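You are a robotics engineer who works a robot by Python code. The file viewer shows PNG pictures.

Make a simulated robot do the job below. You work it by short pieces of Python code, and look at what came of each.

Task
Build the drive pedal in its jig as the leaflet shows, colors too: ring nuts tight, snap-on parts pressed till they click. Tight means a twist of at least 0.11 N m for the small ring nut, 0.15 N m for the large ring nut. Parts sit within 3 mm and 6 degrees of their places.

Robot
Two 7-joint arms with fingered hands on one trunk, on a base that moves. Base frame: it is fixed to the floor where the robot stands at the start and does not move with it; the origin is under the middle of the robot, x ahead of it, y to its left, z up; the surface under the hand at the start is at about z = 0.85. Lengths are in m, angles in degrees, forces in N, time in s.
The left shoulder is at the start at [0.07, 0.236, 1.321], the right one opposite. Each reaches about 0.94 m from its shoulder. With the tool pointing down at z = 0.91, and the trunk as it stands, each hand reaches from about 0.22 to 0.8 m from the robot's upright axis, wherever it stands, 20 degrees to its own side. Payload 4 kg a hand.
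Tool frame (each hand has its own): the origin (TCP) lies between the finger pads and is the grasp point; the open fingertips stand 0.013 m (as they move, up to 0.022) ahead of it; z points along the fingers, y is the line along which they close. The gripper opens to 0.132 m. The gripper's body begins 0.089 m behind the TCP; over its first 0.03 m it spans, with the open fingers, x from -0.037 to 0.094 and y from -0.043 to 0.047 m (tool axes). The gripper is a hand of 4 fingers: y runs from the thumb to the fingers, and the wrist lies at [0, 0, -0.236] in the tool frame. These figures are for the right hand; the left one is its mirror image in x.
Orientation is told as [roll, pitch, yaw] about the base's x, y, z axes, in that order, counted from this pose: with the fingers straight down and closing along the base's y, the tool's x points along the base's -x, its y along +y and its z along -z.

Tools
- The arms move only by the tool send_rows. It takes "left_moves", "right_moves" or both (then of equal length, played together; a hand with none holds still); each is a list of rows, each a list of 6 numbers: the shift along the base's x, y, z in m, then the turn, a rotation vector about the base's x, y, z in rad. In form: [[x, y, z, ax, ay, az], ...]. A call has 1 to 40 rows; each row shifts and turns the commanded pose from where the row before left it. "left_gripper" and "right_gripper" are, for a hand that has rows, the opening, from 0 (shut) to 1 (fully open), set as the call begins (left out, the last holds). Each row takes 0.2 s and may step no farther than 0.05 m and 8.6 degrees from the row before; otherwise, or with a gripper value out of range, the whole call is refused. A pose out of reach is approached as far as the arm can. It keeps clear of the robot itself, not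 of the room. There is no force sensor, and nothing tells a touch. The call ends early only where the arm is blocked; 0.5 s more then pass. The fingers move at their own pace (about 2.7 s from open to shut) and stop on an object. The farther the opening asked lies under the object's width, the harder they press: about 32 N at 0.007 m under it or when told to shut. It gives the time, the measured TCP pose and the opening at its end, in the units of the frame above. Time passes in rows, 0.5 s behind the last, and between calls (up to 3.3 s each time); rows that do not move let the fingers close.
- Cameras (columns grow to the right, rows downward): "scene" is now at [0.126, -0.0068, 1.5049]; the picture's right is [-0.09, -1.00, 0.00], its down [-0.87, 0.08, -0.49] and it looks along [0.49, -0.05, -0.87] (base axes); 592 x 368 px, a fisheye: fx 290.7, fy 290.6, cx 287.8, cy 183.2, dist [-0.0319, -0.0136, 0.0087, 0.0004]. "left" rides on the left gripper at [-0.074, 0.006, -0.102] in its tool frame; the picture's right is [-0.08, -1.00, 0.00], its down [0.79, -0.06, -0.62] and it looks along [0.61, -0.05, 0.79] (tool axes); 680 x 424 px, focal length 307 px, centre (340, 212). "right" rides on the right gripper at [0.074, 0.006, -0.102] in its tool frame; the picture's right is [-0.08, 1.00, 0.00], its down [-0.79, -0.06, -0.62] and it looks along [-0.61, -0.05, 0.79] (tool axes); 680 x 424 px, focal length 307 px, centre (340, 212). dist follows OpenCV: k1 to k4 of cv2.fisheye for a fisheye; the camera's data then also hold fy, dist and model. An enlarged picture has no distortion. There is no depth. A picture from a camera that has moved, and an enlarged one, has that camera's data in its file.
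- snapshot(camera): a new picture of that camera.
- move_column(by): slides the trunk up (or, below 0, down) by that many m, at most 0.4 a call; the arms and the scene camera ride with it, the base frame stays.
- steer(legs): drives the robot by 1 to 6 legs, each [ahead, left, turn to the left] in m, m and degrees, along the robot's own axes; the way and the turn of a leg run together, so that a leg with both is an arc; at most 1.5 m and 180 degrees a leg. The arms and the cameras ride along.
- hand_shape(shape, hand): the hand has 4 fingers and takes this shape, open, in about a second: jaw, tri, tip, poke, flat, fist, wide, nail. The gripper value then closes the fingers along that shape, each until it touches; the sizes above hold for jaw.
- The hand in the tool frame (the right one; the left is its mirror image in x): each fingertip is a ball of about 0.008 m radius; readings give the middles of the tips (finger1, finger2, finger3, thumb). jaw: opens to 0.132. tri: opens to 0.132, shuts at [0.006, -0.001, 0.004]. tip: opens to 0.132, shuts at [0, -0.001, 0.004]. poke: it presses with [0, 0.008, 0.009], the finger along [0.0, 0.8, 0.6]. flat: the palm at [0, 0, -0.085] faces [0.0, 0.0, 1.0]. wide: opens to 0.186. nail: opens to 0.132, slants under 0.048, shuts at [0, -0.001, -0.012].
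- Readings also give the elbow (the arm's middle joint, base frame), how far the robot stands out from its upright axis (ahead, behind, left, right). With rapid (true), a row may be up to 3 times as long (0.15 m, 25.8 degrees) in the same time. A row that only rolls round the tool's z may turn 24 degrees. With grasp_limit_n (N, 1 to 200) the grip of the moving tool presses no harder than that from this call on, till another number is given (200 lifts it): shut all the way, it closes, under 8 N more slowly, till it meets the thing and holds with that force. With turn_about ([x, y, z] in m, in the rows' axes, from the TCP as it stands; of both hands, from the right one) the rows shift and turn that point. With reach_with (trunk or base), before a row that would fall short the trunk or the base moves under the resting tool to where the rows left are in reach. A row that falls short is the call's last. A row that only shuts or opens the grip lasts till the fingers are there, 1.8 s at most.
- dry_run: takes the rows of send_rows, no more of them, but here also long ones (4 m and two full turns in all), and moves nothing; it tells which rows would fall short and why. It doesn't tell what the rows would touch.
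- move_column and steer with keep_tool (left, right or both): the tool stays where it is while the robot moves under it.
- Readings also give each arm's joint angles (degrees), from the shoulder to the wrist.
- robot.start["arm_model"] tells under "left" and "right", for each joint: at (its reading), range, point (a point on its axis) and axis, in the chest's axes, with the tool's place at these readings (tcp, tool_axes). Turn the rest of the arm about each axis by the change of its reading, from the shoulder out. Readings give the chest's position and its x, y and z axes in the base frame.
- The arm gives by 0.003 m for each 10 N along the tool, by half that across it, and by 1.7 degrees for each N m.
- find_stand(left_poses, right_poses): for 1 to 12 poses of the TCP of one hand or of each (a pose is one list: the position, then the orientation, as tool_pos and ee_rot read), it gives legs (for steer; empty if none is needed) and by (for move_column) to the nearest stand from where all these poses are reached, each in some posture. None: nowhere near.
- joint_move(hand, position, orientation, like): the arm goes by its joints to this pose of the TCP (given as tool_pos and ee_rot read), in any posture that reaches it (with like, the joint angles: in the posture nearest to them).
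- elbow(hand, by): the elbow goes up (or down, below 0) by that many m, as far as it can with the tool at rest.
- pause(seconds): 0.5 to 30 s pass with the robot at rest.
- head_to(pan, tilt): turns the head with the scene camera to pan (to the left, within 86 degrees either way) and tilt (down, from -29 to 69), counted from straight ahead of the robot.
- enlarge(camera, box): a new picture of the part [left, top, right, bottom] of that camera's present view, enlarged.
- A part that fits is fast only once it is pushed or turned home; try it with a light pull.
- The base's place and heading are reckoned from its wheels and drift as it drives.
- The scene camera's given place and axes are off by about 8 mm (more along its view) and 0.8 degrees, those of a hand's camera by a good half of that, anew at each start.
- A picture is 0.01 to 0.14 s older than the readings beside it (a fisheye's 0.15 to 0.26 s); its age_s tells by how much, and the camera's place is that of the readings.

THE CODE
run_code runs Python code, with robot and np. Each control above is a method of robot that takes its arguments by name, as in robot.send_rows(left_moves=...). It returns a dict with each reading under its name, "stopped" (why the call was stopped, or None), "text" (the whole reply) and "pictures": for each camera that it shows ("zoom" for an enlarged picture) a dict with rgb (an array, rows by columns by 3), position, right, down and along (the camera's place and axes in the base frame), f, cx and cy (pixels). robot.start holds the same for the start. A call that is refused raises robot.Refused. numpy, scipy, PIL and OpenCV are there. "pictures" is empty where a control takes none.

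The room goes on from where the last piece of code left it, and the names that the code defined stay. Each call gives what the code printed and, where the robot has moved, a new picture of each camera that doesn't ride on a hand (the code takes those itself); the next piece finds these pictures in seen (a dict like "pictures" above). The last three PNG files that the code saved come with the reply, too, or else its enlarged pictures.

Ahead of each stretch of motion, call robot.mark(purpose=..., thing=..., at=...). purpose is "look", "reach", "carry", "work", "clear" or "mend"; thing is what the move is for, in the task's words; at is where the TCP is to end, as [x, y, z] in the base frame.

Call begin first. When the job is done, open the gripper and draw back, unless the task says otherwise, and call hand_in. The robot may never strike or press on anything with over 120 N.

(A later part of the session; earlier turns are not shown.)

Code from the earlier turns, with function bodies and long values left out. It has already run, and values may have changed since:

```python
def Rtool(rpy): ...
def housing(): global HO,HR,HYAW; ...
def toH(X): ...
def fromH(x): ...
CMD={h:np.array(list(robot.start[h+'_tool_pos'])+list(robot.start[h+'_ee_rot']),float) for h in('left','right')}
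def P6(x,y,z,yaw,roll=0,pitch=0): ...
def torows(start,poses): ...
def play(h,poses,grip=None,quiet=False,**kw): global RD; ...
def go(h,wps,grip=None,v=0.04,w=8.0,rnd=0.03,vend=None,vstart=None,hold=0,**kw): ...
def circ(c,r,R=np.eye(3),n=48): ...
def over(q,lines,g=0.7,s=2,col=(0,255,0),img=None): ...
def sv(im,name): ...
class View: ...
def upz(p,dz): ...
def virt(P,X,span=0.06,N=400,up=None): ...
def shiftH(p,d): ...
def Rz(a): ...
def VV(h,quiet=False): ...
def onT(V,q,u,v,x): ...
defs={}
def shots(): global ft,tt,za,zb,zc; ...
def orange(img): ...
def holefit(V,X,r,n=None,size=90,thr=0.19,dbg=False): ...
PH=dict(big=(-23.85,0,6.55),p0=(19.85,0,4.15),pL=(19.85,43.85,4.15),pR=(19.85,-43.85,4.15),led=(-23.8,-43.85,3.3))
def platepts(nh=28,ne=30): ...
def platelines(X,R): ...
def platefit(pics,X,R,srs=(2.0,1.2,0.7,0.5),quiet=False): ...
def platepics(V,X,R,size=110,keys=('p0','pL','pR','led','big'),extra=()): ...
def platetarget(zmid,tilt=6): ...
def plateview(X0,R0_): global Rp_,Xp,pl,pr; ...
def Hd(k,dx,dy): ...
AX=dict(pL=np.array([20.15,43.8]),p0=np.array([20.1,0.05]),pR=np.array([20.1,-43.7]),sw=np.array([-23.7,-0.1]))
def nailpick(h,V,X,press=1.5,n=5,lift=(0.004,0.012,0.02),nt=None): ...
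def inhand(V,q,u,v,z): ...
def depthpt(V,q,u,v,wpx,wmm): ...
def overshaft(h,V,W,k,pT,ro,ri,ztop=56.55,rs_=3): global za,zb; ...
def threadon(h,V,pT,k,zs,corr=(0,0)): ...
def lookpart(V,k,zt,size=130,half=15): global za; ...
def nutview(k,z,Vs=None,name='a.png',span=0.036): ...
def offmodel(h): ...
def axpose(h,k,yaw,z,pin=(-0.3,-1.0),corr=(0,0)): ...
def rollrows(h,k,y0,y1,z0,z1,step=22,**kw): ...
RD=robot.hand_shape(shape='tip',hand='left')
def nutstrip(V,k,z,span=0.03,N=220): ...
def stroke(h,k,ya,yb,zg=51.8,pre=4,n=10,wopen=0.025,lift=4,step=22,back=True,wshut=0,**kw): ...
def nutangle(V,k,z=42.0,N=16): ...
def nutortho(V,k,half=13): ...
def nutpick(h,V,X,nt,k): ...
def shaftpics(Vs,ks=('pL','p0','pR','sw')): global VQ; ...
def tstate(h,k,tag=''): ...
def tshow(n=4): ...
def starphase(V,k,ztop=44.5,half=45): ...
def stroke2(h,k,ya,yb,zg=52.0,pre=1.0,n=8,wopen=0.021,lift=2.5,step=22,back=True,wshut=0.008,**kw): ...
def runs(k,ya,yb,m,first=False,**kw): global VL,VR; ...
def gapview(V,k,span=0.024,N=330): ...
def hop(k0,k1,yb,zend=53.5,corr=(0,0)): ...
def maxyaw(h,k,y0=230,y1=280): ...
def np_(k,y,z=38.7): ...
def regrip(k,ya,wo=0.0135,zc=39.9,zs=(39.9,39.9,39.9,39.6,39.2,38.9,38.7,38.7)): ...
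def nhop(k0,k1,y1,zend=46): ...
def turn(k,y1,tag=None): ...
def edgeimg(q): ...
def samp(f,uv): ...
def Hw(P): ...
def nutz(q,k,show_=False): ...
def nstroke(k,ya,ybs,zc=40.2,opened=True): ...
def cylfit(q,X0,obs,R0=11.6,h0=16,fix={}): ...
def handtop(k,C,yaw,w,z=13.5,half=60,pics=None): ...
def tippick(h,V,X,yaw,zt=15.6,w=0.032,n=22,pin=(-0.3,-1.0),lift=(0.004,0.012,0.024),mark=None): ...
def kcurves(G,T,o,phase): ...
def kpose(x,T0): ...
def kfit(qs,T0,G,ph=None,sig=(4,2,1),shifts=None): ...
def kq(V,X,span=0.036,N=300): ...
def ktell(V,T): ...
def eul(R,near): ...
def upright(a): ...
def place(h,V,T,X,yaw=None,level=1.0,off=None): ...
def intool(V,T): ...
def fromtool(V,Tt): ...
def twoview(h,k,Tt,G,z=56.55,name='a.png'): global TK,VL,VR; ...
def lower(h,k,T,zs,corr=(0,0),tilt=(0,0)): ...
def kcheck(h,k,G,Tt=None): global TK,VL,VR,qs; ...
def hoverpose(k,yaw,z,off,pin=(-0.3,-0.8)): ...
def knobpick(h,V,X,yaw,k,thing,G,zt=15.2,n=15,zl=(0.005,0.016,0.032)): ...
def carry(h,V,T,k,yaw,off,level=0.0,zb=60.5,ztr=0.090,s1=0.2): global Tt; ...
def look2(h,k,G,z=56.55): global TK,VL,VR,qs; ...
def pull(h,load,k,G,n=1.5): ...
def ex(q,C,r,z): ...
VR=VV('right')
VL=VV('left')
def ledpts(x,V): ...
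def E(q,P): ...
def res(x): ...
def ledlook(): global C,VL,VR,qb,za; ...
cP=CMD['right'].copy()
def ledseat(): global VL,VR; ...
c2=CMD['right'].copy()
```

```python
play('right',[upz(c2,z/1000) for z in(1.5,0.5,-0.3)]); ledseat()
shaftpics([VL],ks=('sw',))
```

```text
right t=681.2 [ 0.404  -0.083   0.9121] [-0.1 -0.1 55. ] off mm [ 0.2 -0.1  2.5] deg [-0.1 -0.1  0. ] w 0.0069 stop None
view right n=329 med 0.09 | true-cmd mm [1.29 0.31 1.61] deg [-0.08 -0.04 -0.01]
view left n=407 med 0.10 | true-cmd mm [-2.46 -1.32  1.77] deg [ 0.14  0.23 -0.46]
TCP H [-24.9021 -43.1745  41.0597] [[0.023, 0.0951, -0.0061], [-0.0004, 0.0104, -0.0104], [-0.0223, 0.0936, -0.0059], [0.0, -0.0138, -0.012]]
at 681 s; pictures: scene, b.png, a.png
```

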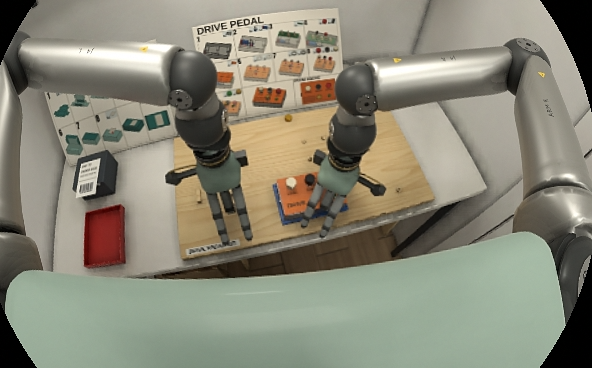

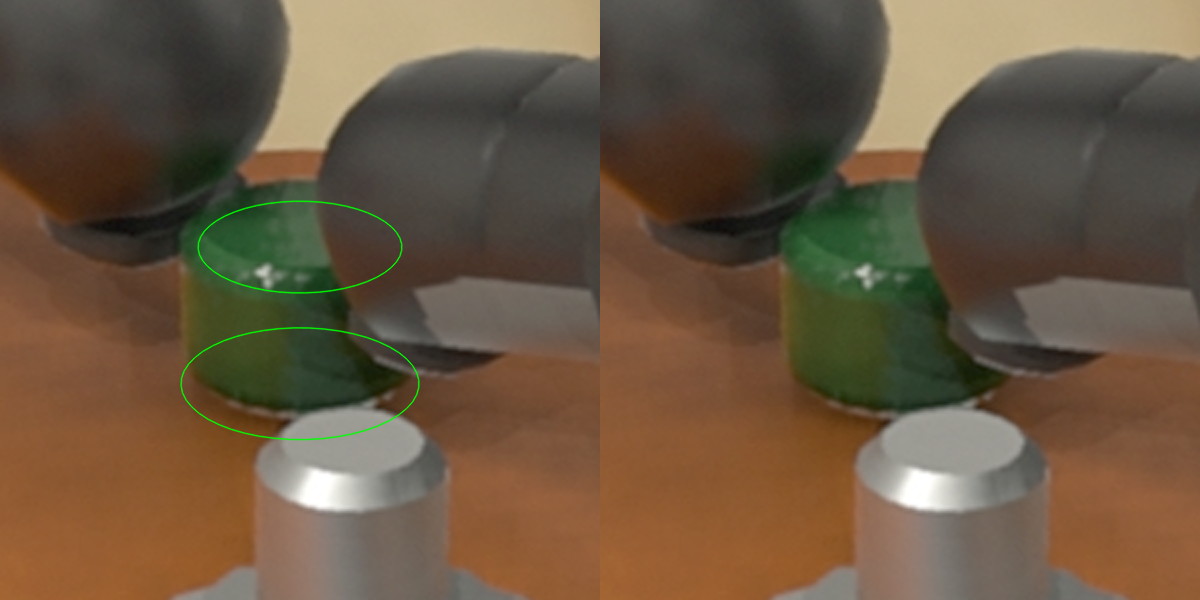

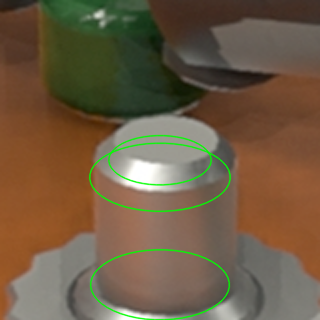

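```python
VS=View('scene'); X=fromH([0,20,20])
def boxlines():
    return [Hw([[45.4,72.5,37.05],[-46,72.5,37.05],[-46,-72.5,37.05],[45.4,-72.5,37.05],[45.4,72.5,37.05]])]+[circ(fromH([*AX[k],62.9]),0.0107) for k in('pL','p0','pR')]+[circ(fromH([*AX['sw'],55.8]),0.0032)]
q=VL.z(X,150); sv(over(q,boxlines(),0.7,2),'a.png'); q2=VS.z(fromH([0,0,20]),100); sv(over(q2,boxlines(),0.7,2),'b.png')
q3=VR.z(fromH([-30,-50,25]),300); sv(over(q3,boxlines(),0.7,2),'c.png')
```

```text
view scene n=1024 med 0.10
at 681 s; pictures: a.png, b.png, c.png
```

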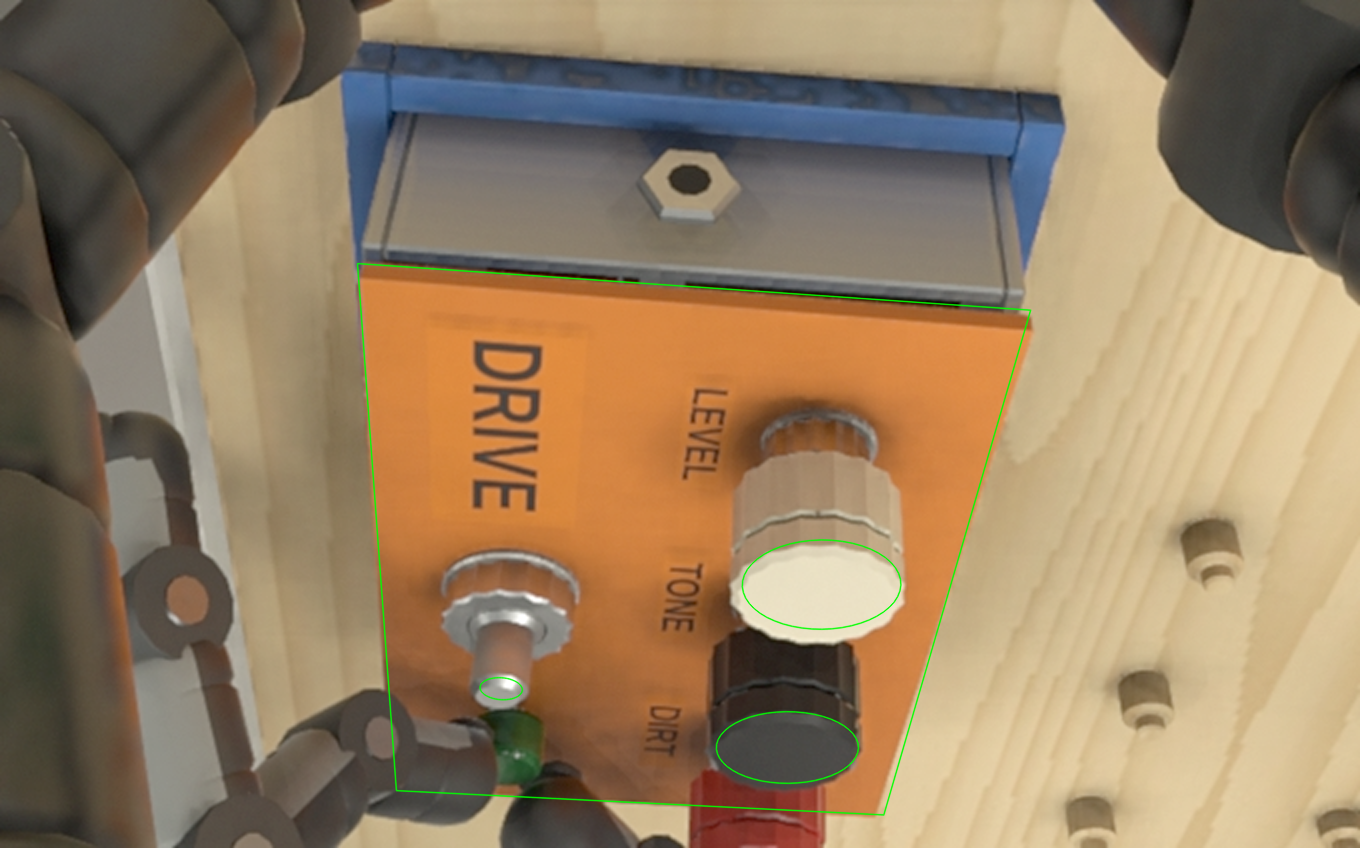

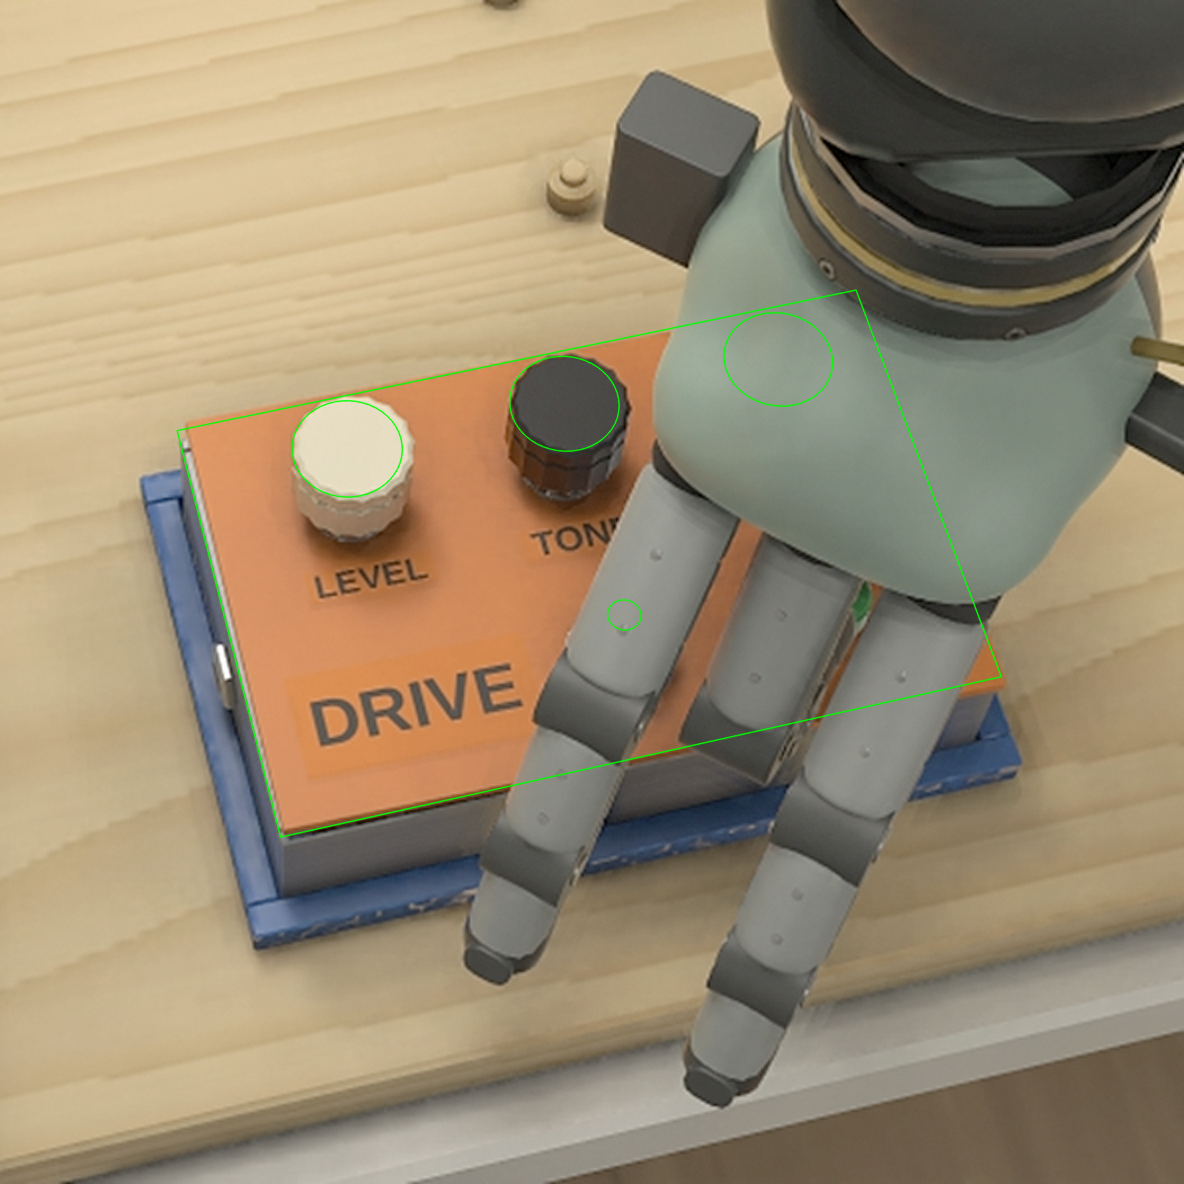

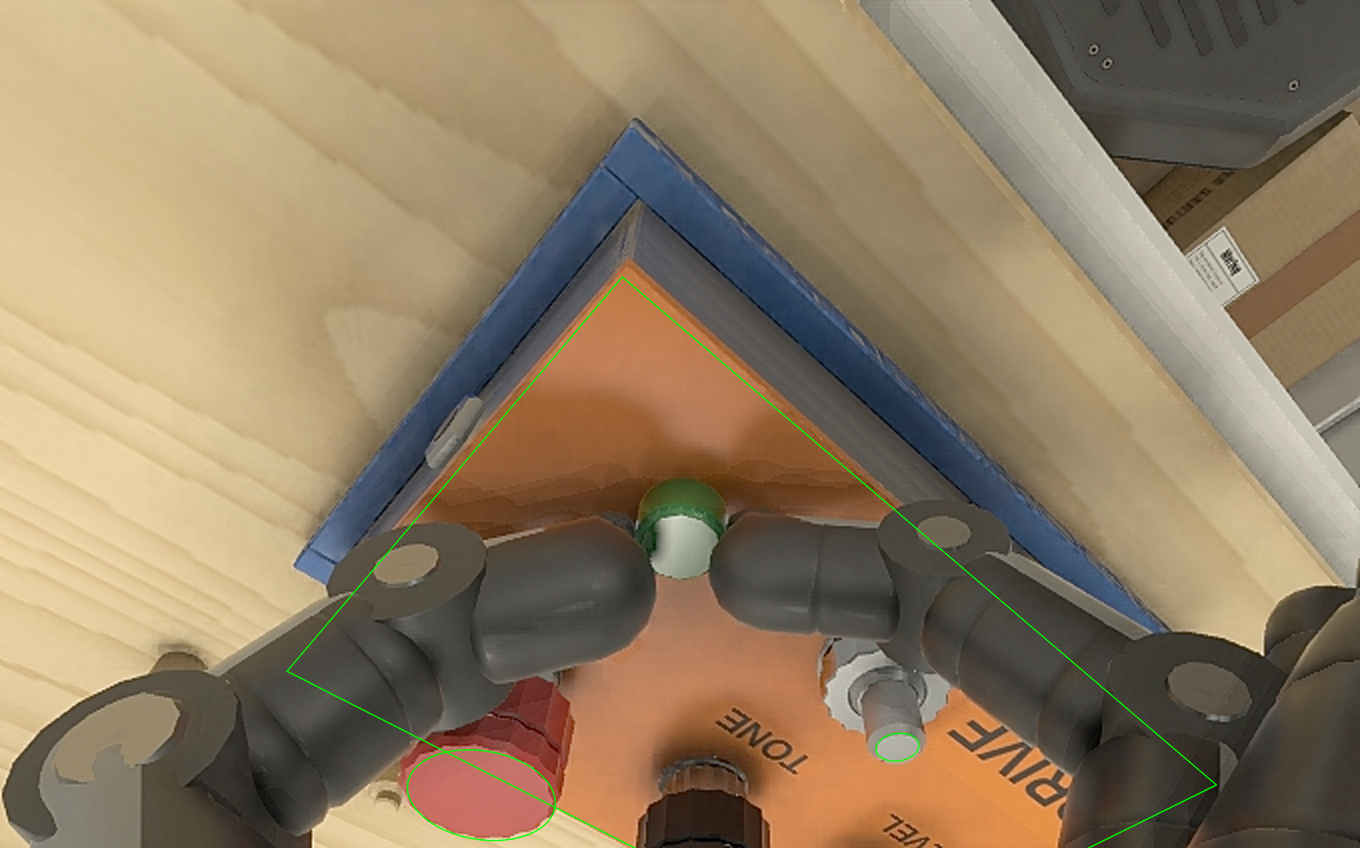

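```python
qa0,qb0=q,q2
robot.mark(purpose='clear',thing='green LED lens',at=[float(x) for x in upz(CMD['right'],0.04)[:3]])
c3=CMD['right'].copy(); play('right',[c3,upz(c3,0.001),upz(c3,0.002),upz(c3,0.006)],grip=0.02)
VL=VV('left'); VR=VV('right'); VS=View('scene')
q=VL.z(fromH([0,20,20]),150); sv(over(q,boxlines(),0.7,2),'a.png'); q2=VS.z(fromH([0,0,20]),100); sv(over(q2,boxlines(),0.7,2),'b.png')
q3=VR.z(fromH([-30,-50,25]),300); sv(over(q3,boxlines(),0.7,2),'c.png')
```

```text
right t=683.4 [ 0.4025 -0.0831  0.9145] [ 0.  0. 55.] off mm [-1.3 -0.2 -1.1] deg [0. 0. 0.] w 0.0209 stop None
view left n=419 med 0.09 | true-cmd mm [-2.28 -1.41  1.73] deg [ 0.16  0.21 -0.46]
view right n=363 med 0.10 | true-cmd mm [ 0.93 -0.12 -1.44] deg [-0.01 -0.05  0.06]
view scene n=1016 med 0.10
at 683 s; pictures: scene, a.png, b.png, c.png
```

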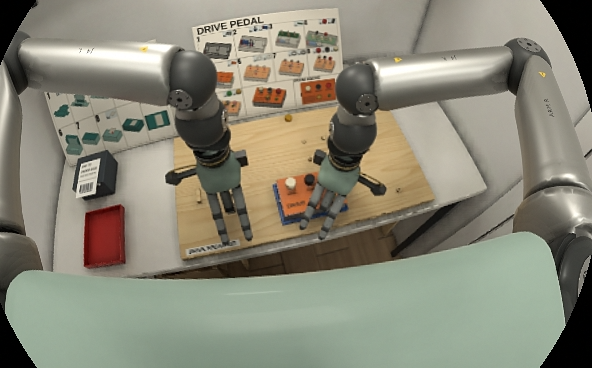

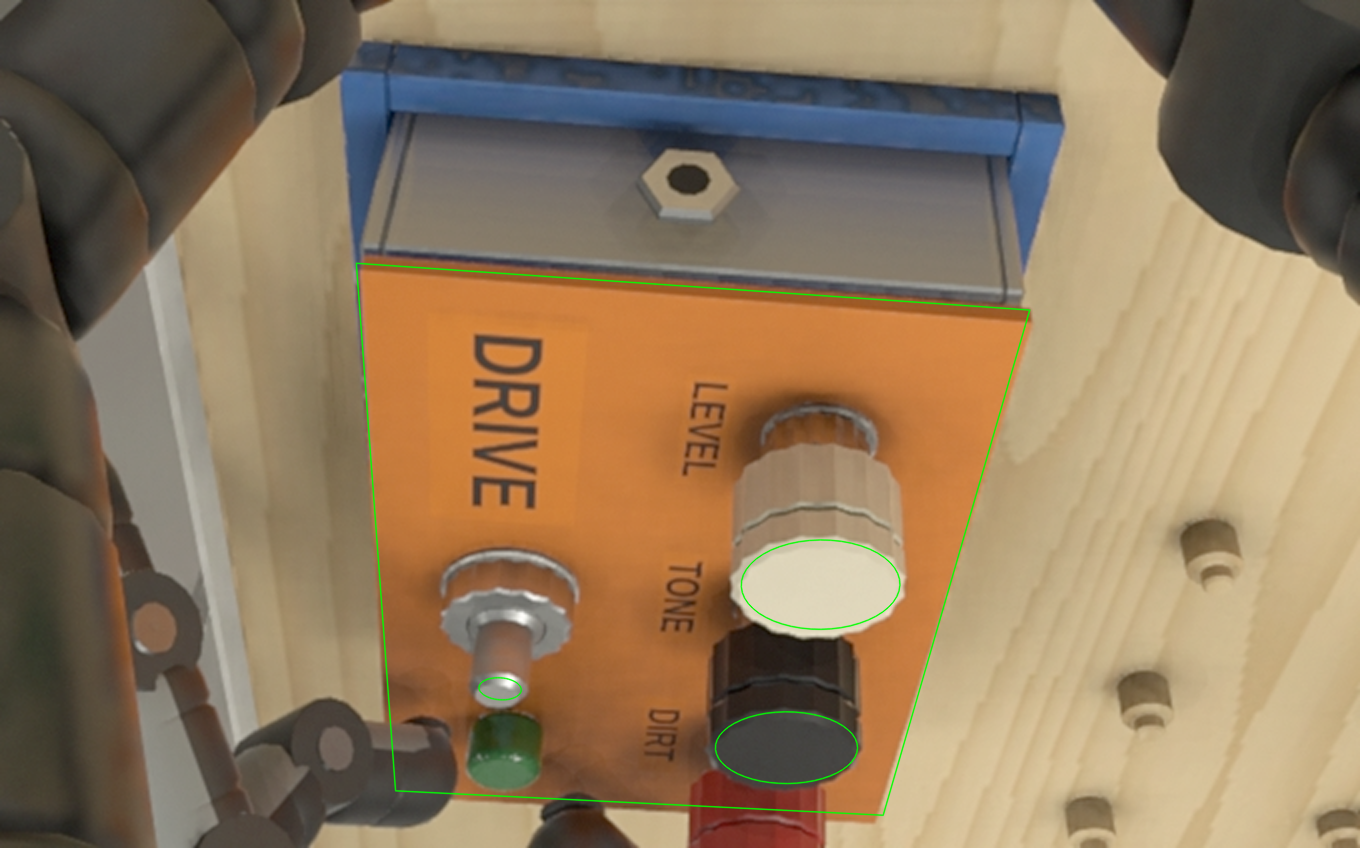

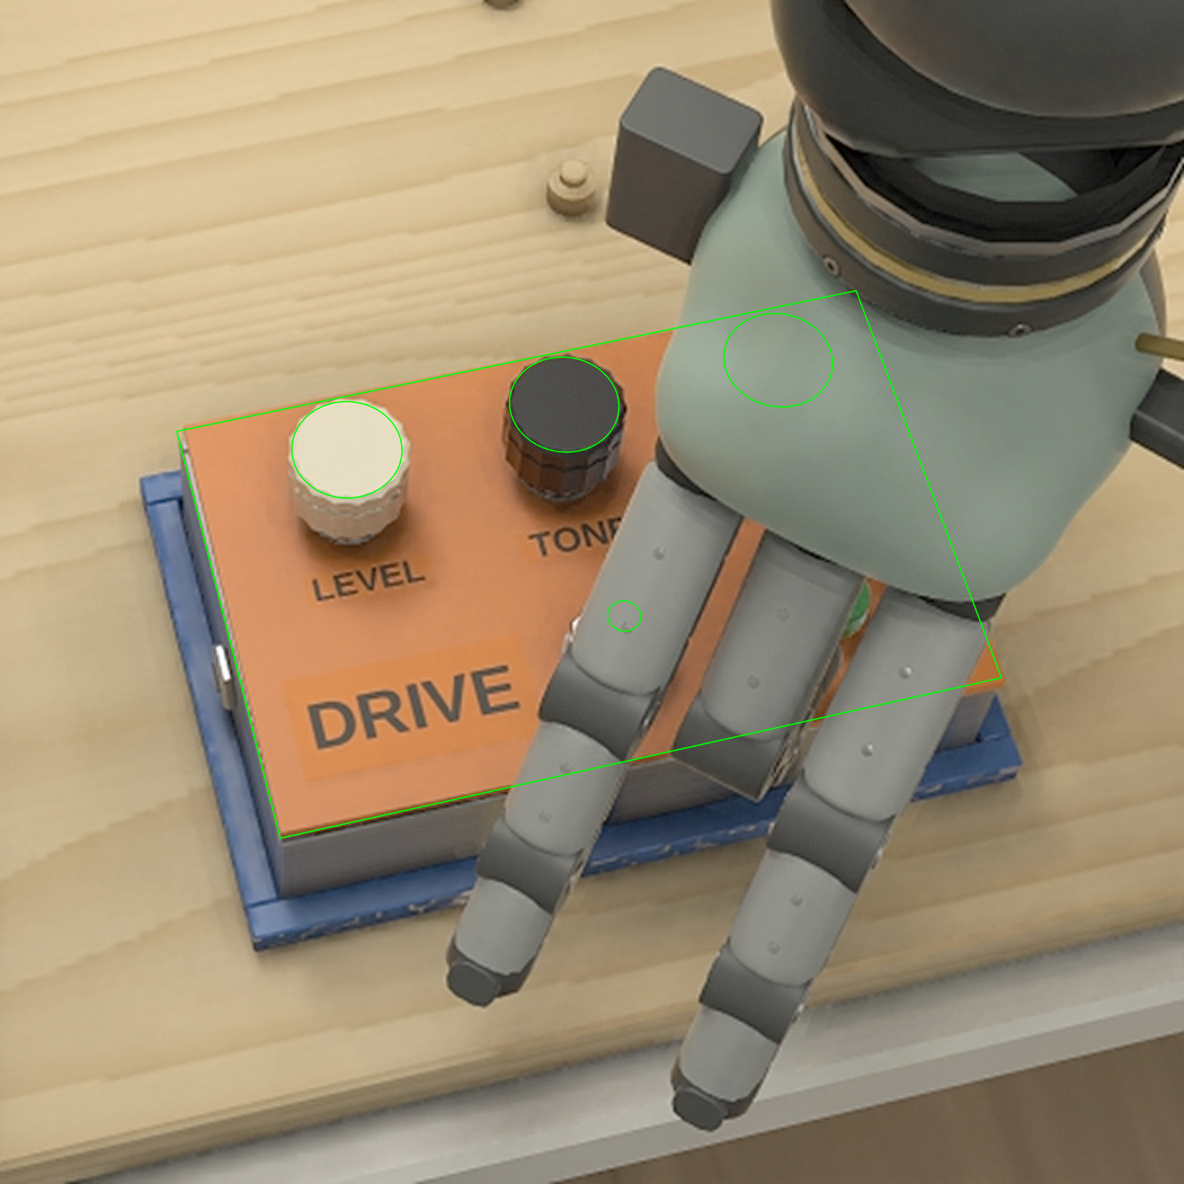

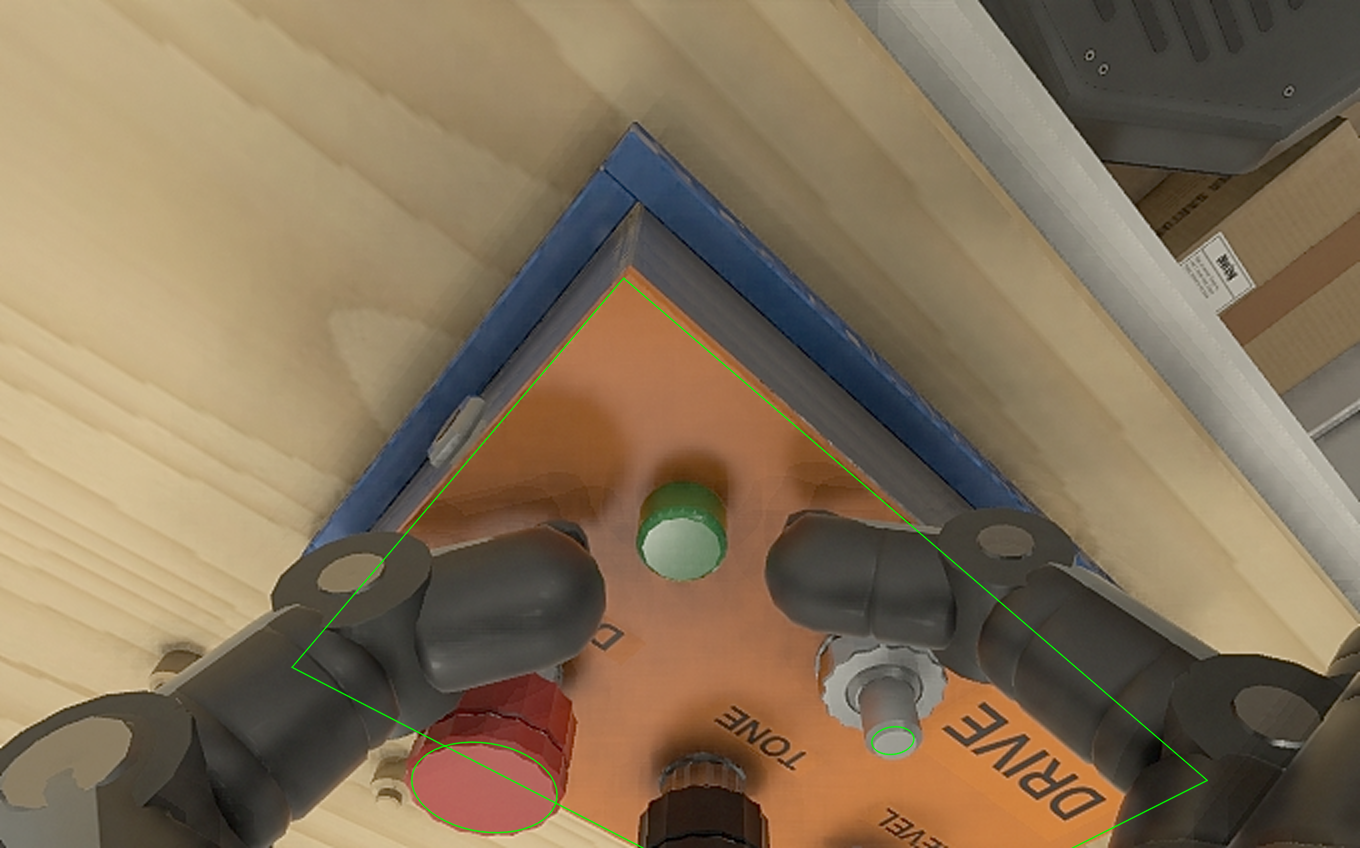

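```python
rows=[]; QQ={}
for j,V in enumerate((VL,VR)):
    row=[]
    for k,z,r_,sp in(('sw',55.8,3.2,0.02),('led',45.6,5.41,0.02),('p0',62.9,10.7,0.036),('pR',62.9,10.7,0.036)):
        X=fromH([*AX[k],z]); q=virt([V.z(X,72)],X,sp,170,up=[0,0,1]); QQ[j,k]=q; row.append(over(q,[circ(X,r_/1000)],0.7,2))
    rows.append(np.hstack(row))
sv(np.vstack(rows),'a.png')
row=[]
for P in([-46,72.5,35],[45.4,72.5,35]):
    X=fromH(P); q=virt([VL.z(X,60)],X,0.024,330,up=[0,0,1]); row.append(over(q,boxlines(),0.6,2))
sv(np.hstack(row),'b.png')
print(PH)
```

```text
{'big': (-23.85, 0, 6.55), 'p0': (19.85, 0, 4.15), 'pL': (19.85, 43.85, 4.15), 'pR': (19.85, -43.85, 4.15), 'led': (-23.8, -43.85, 3.3)}
at 683 s; pictures: a.png, b.png
```

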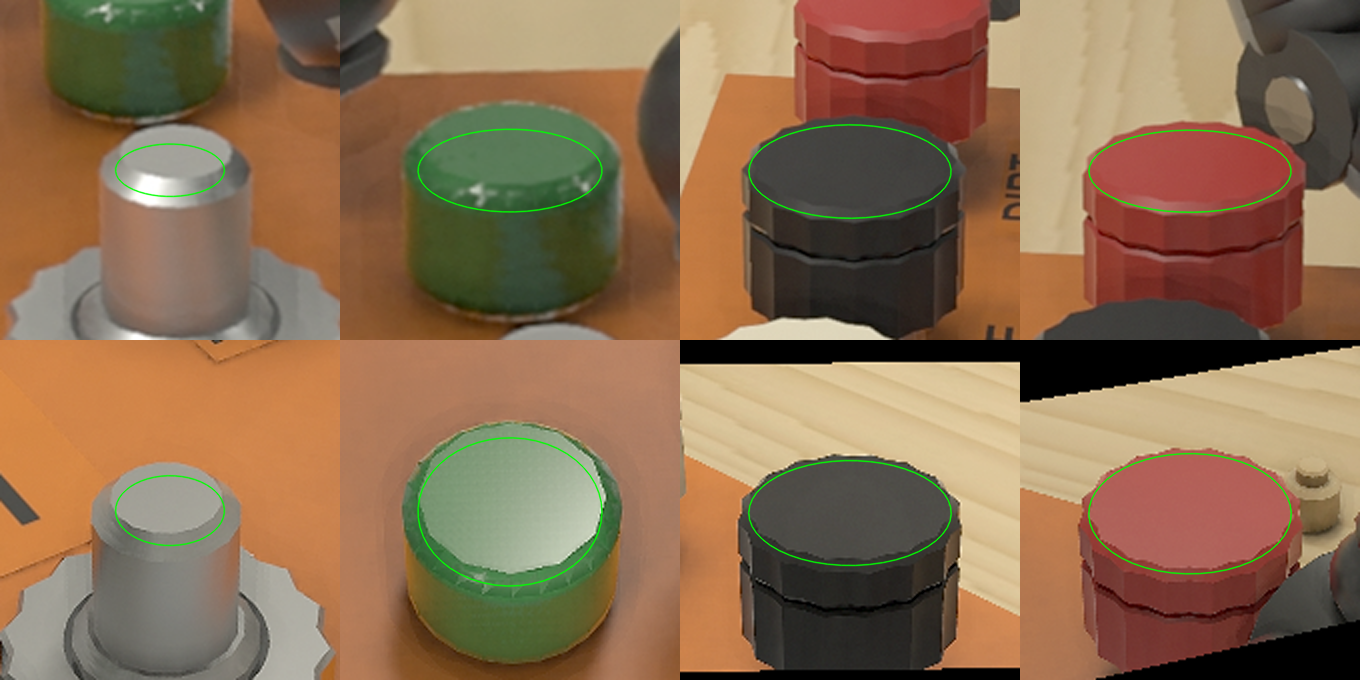

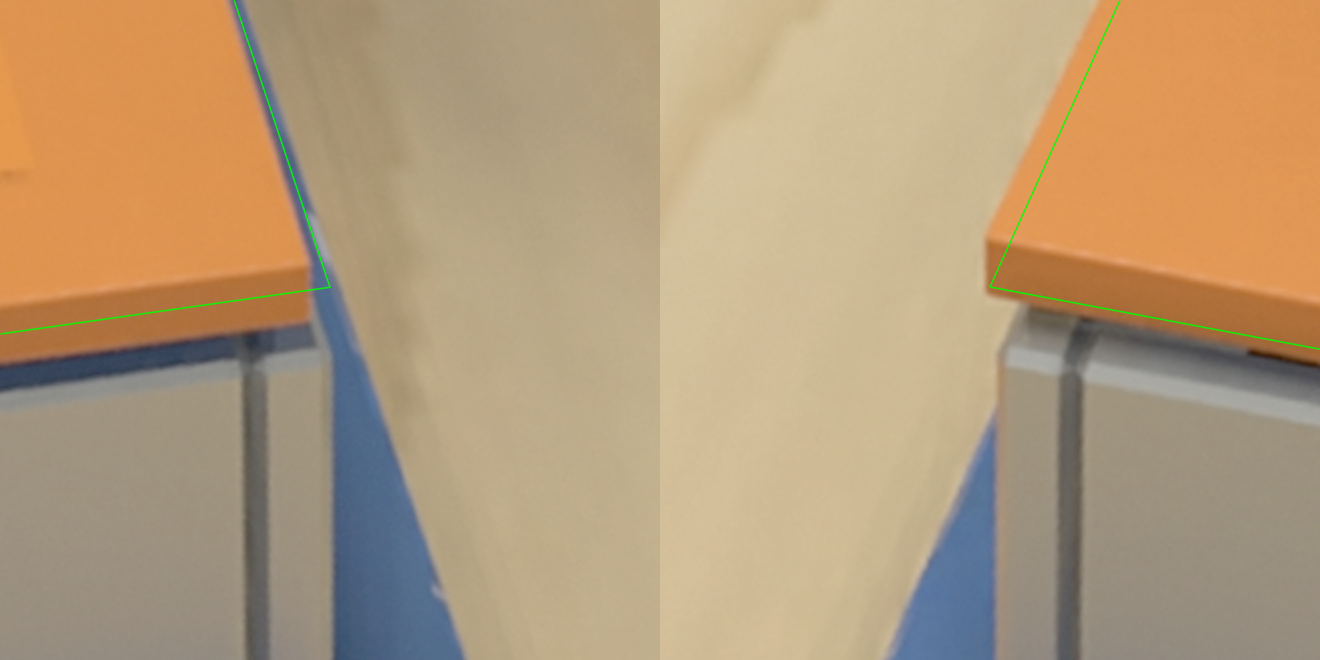

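```python
c3=CMD['right'].copy(); go('right',[upz(c3,0.04)],v=0.02,vend=0.012,vstart=0.008)
VL=VV('left'); VR=VV('right'); VS=View('scene')
pics=[VL.z(fromH(P),110) for P in([0,55,37],[0,-40,37])]+[VR.z(fromH(P),170) for P in([-25,-55,37],[-20,30,37],[30,-40,37])]
Xp,Rp=platefit(pics,fromH([-0.3,0,38]),HR.copy())
for P in([45,72,0],[-45,72,0],[45,-72,0],[-45,-72,0],[19.85,0,0],[-23.85,0,0]): print(P,np.round(toH(Xp+Rp@np.array(P)/1000),2))
sv(over(VR.z(fromH([-10,-10,35]),300),boxlines(),0.7,2),'c.png')
```

```text
right t=684.4 [ 0.4029 -0.0835  0.9554] [-0.1 -0.1 55. ] off mm [-0.9 -0.6 -0.2] deg [-0.1 -0.1  0. ] w 0.0209 stop None
view left n=422 med 0.10 | true-cmd mm [-2.4  -1.21  1.6 ] deg [ 0.16  0.21 -0.46]
view right n=606 med 0.11 | true-cmd mm [ 0.39 -0.45 -1.27] deg [-0.06 -0.08  0.02]
view scene n=987 med 0.10
plate fit n 233 med mm 0.07 H [-0.53 -0.71 38.  ] rot H [ 0.02  0.11 -0.72]
[45, 72, 0] [45.37 70.72 37.94]
[-45, 72, 0] [-44.63  71.85  38.11]
[45, -72, 0] [ 43.56 -73.27  37.89]
[-45, -72, 0] [-46.43 -72.14  38.06]
[19.85, 0, 0] [19.32 -0.96 37.96]
[-23.85, 0, 0] [-24.38  -0.41  38.05]
at 684 s; pictures: scene, c.png
```

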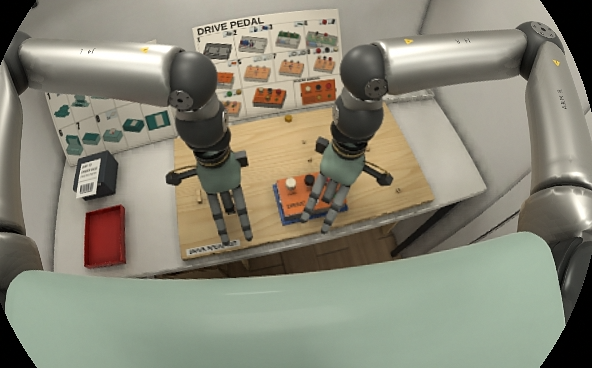

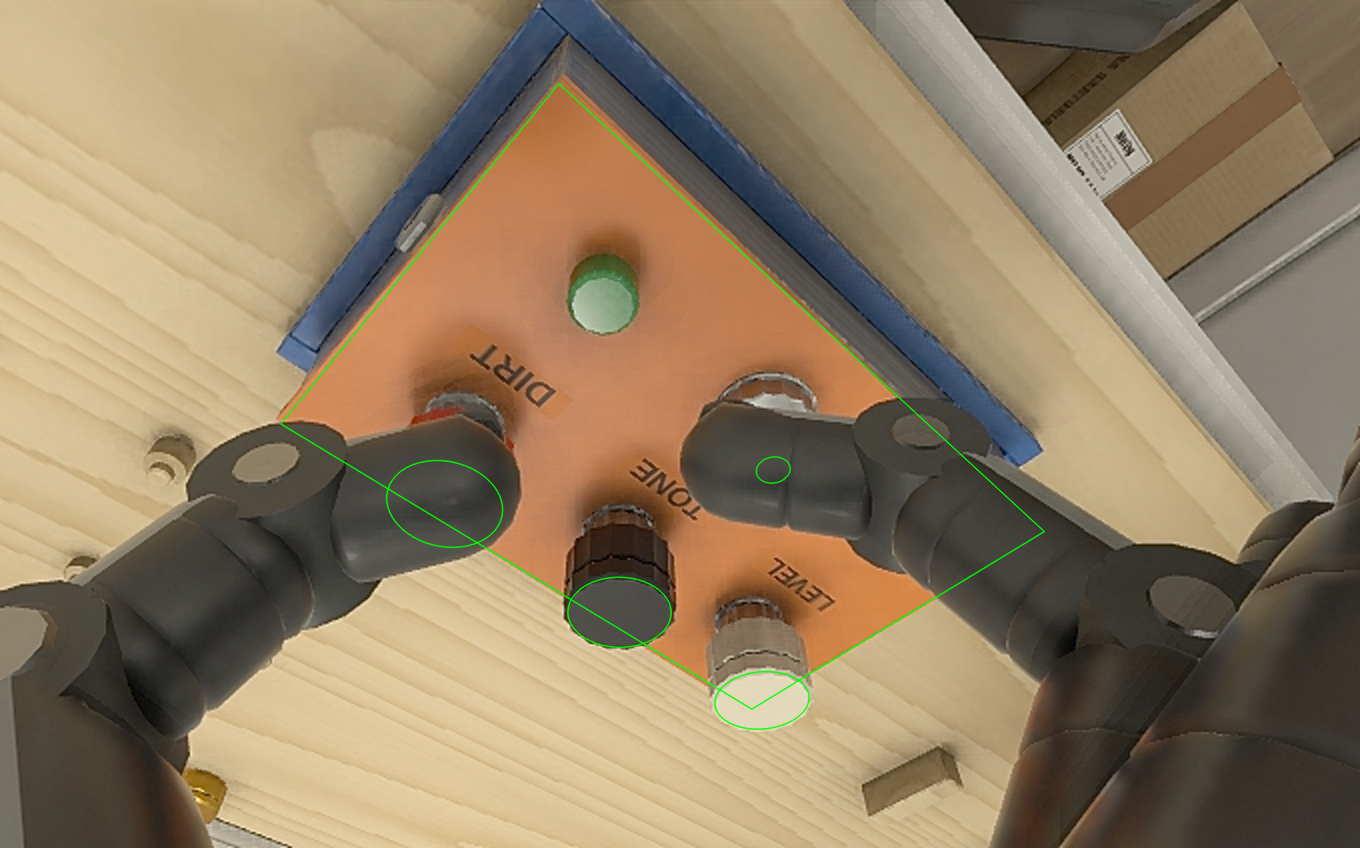

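```python
def platez():
    global VL,VR
    VL=VV('left',True); VR=VV('right')
    pics=[VL.z(fromH(P),110) for P in([0,55,37],[0,-40,37])]+[VR.z(fromH(P),170) for P in([-25,-55,37],[-20,30,37],[30,-40,37]) if abs(proj_ok(VR,P))]
    Xp,Rp=platefit(pics,fromH([-0.5,-0.7,37.5]),HR@Rz(-0.7))
    print('  plate top at pots %.2f, at switch %.2f, left %.2f right %.2f'%tuple(toH(Xp+Rp@np.array(P)/1000)[2] for P in([19.85,0,0],[-23.85,0,0],[0,70,0],[0,-70,0])))
    row=[]
    for k,z,r_,sp in(('sw',55.8,3.2,0.02),('led',45.6,5.41,0.02),('pL',62.9,10.7,0.036),('pR',62.9,10.7,0.036)):
        X=fromH([*AX[k],z]); q=virt([VL.z(X,72)],X,sp,170,up=[0,0,1]); row.append(over(q,[circ(X,r_/1000)],0.7,2))
    sv(np.hstack(row),'b.png'); return Xp,Rp
def proj_ok(V,P):
    try: V.z(fromH(P),170); return 1
    except Exception: return 0
tgK=P6(*(fromH([*AX['p0'],63.0])+np.array([0,-0.0005,0])-np.array([0.6,0.0,0])/1000-Rtool([0,0,55])@np.array([0,-1.3,0])/1000),55)
robot.mark(purpose='mend',thing='circuit board',at=[float(x) for x in upz(tgK,-0.003)[:3]])
go('right',[upz(tgK,0.014),tgK],grip=0.007,v=0.025,rnd=0.01,vend=0.005,grasp_limit_n=200)
VR=VV('right'); VL=VV('left'); print('knob top in tool',VR.toT(fromH([*AX['p0'],63.6])),RD['right_fingertips'])
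sv(np.hstack([over(kq(VL,fromH([*AX['p0'],65]),0.05),[],0.7,2),over(kq(VR,fromH([*AX['p0'],63]),0.04),[],0.7,2)]),'a.png')
```

```text
Traceback (most recent call last):
  File "code345", line 16, in <module>
    go('right',[upz(tgK,0.014),tgK],grip=0.007,v=0.025,rnd=0.01,vend=0.005,grasp_limit_n=200)
    ~~^^^^^^^^^^^^^^^^^^^^^^^^^^^^^^^^^^^^^^^^^^^^^^^^^^^^^^^^^^^^^^^^^^^^^^^^^^^^^^^^^^^^^^^
  File "code11", line 44, in go
    ps=path(CMD[h],wps,v,w,rnd,vend,vstart); return play(h,ps+[ps[-1]]*hold,grip,**kw)
                                                    ~~~~^^^^^^^^^^^^^^^^^^^^^^^^^^^^^^
  File "code11", line 37, in play
    ch=poses[i:i+40]; a={h+'_moves':torows(CMD[h],ch)}
                                    ~~~~~~^^^^^^^^^^^
  File "code11", line 11, in torows
    rows.append([float(v) for v in np.r_[b[:3]-a[:3],(Rp(b)*Rp(a).inv()).as_rotvec()]]); a=b
                                                      ~~^^^
TypeError: 'numpy.ndarray' object is not callable
at 684 s; pictures: none, as the robot has not moved
```

```python
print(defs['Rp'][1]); Rp=defs['Rp'][0] if callable(defs['Rp'][0]) else None
if Rp is None: exec(defs['Rp'][1],globals())
print(Rp(CMD['right']).as_euler('xyz',degrees=True), torows(CMD['right'],[tgK]))
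```

```text
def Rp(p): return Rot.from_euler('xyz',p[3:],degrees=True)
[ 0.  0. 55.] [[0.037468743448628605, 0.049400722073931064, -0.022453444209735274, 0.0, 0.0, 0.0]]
at 684 s; pictures: none, as the robot has not moved
```

```python
robot.mark(purpose='mend',thing='circuit board',at=[float(x) for x in upz(tgK,-0.003)[:3]])
go('right',[upz(tgK,0.014),tgK],grip=0.007,v=0.025,rnd=0.01,vend=0.005,grasp_limit_n=200)
VR=VV('right'); VL=VV('left'); print('knob top in tool',VR.toT(fromH([*AX['p0'],63.6])),RD['right_fingertips'])
sv(np.hstack([over(kq(VL,fromH([*AX['p0'],65]),0.05),[],0.7,2),over(kq(VR,fromH([*AX['p0'],63]),0.04),[],0.7,2)]),'a.png')
```

```text
right t=685.7 [ 0.4416 -0.0329  0.9314] [ 0.  0. 55.] off mm [ 0.3  0.6 -1.8] deg [0. 0. 0.] w 0.0053 stop None
view right n=497 med 0.10 | true-cmd mm [ 1.58 -0.46 -1.49] deg [-0.01  0.03  0.03]
view left n=404 med 0.09 | true-cmd mm [-2.17 -1.39  1.65] deg [ 0.15  0.21 -0.47]
knob top in tool [-0.2208  0.0542 -2.0896] [[0.023, 0.1019, -0.0115], [0.0, 0.0113, -0.011], [-0.0234, 0.1003, -0.0098], [-0.0009, -0.0135, -0.0121]]
at 686 s; pictures: scene, a.png
```

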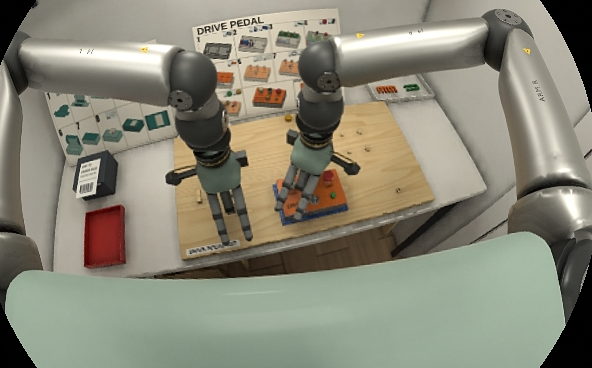

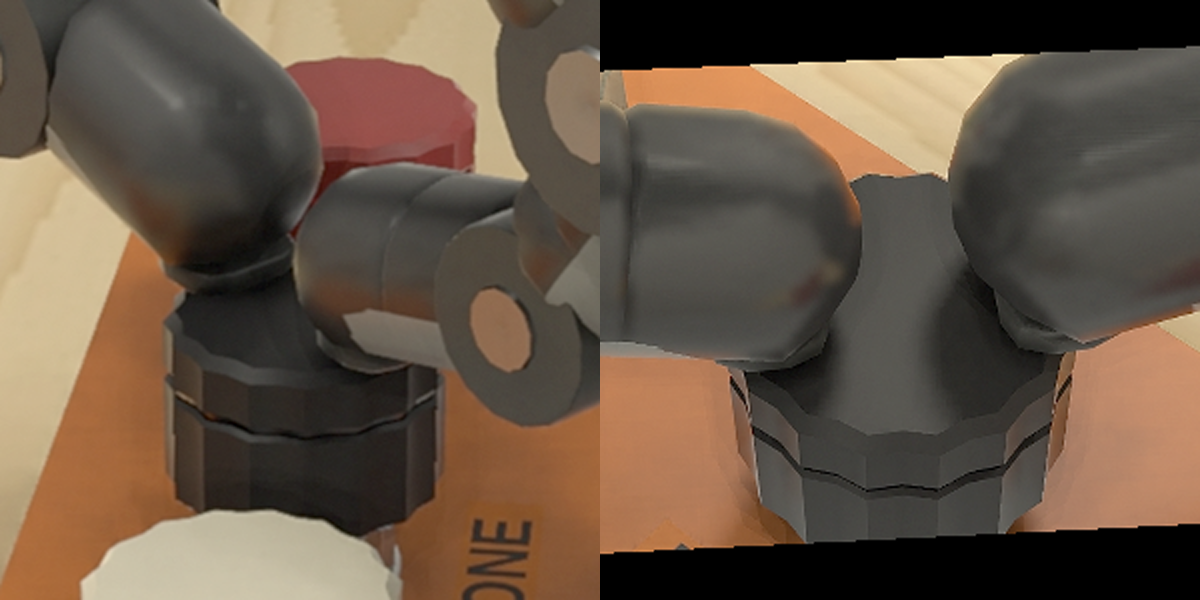

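```python
cP=CMD['right'].copy(); cP[:3]+=VR.R@np.array([0,0.8,0])/1000
play('right',[upz(cP,-z/1000) for z in(0.3,2,4,6,8,9.5)]); print(RD['right_fingertips'])
Xp_,Rp_=platez(); sv(np.hstack([over(kq(VL,fromH([*AX['p0'],65]),0.05),[],0.7,2),over(kq(VR,fromH([*AX['p0'],63]),0.04),[],0.7,2)]),'a.png')
```

```text
right t=687.4 [ 0.4412 -0.0318  0.9283] [-0.3 -0.1 55.1] off mm [0.6 1.3 4.6] deg [-0.3 -0.1  0.1] w 0.0099 stop None
[[0.023, 0.1019, -0.0115], [0.0008, 0.0103, -0.0117], [-0.0234, 0.1003, -0.0098], [0.0002, -0.0124, -0.014]]
view right n=383 med 0.10 | true-cmd mm [ 1.83 -0.16  4.62] deg [-0.23 -0.23  0.08]
plate fit n 145 med mm 0.07 H [-0.44 -0.53 36.85] rot H [-0.   -0.1  -0.83]
  plate top at pots 36.89, at switch 36.81, left 36.85 right 36.86
at 687 s; pictures: scene, b.png, a.png
```

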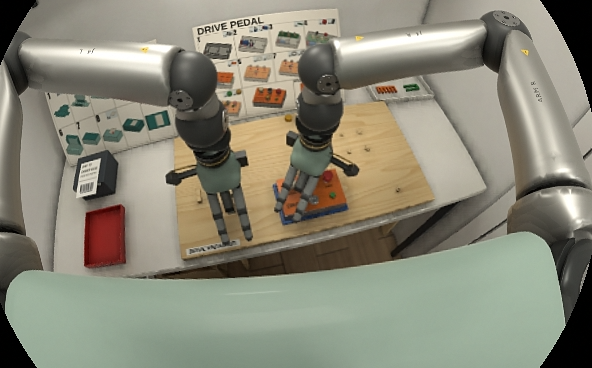

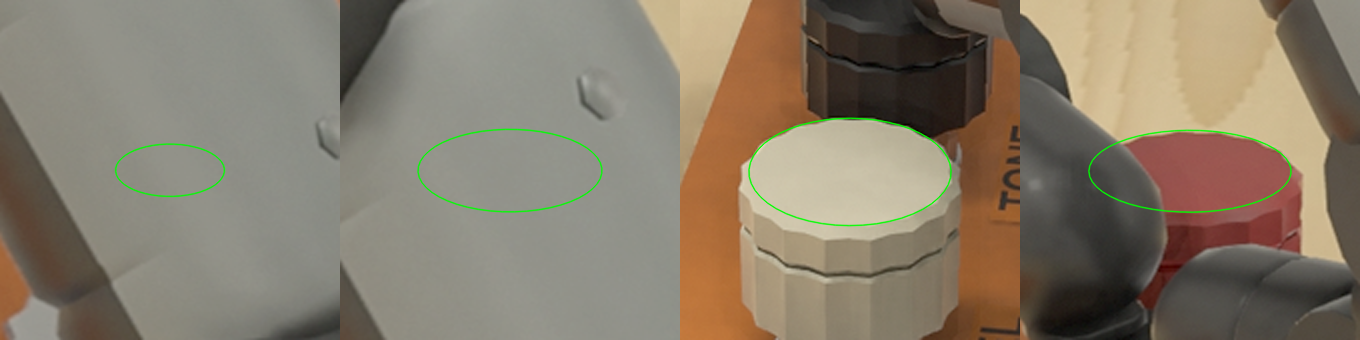

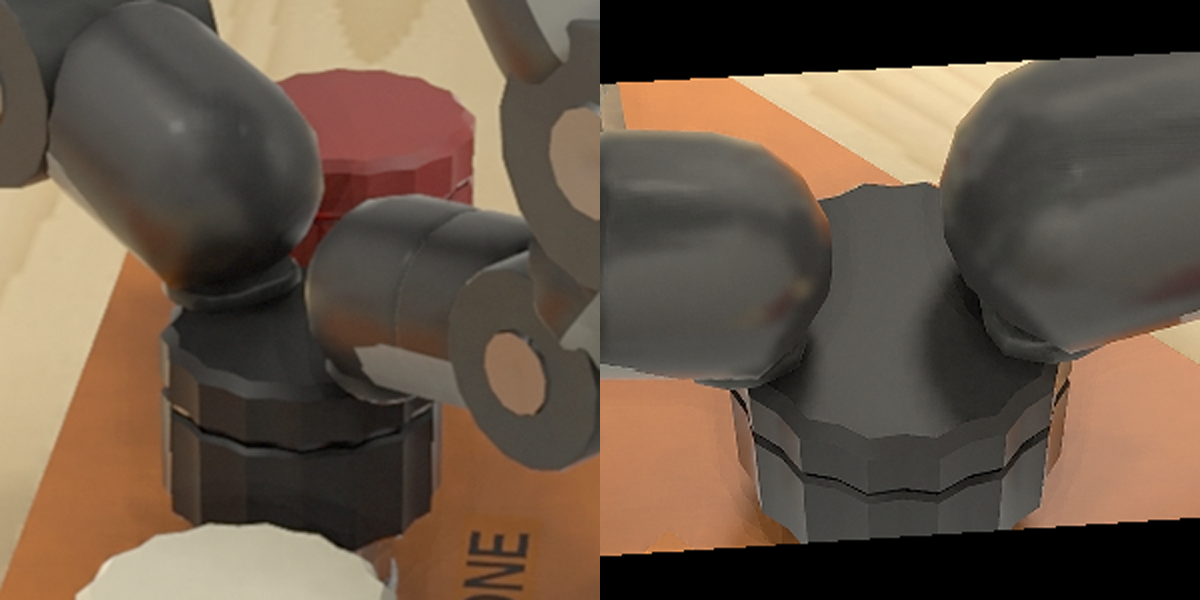

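```python
robot.mark(purpose='clear',thing='circuit board',at=[float(x) for x in upz(cP,0.022)[:3]])
play('right',[upz(cP,z/1000) for z in(-5,1,10,22)],grip=0.021)
Xp_,Rp_=platez()
X=fromH([*AX['sw'],55.8]); q=virt([VR.z(X,72)],X,0.02,170,up=[0,0,1]); sv(over(q,[circ(X,0.0032)],0.7,2),'a.png')
```

```text
right t=688.7 [ 0.4411 -0.0328  0.9551] [-0.1  0.  54.9] off mm [ 0.5  0.3 -0.1] deg [-0.1  0.  -0.1] w 0.0207 stop None
view right n=641 med 0.10 | true-cmd mm [ 0.74 -0.7  -1.21] deg [-0.04 -0.05  0.12]
plate fit n 202 med mm 0.09 H [-0.4  -0.78 36.6 ] rot H [ 0.02 -0.39 -0.67]
  plate top at pots 36.73, at switch 36.43, left 36.63 right 36.57
at 689 s; pictures: scene, b.png, a.png
```

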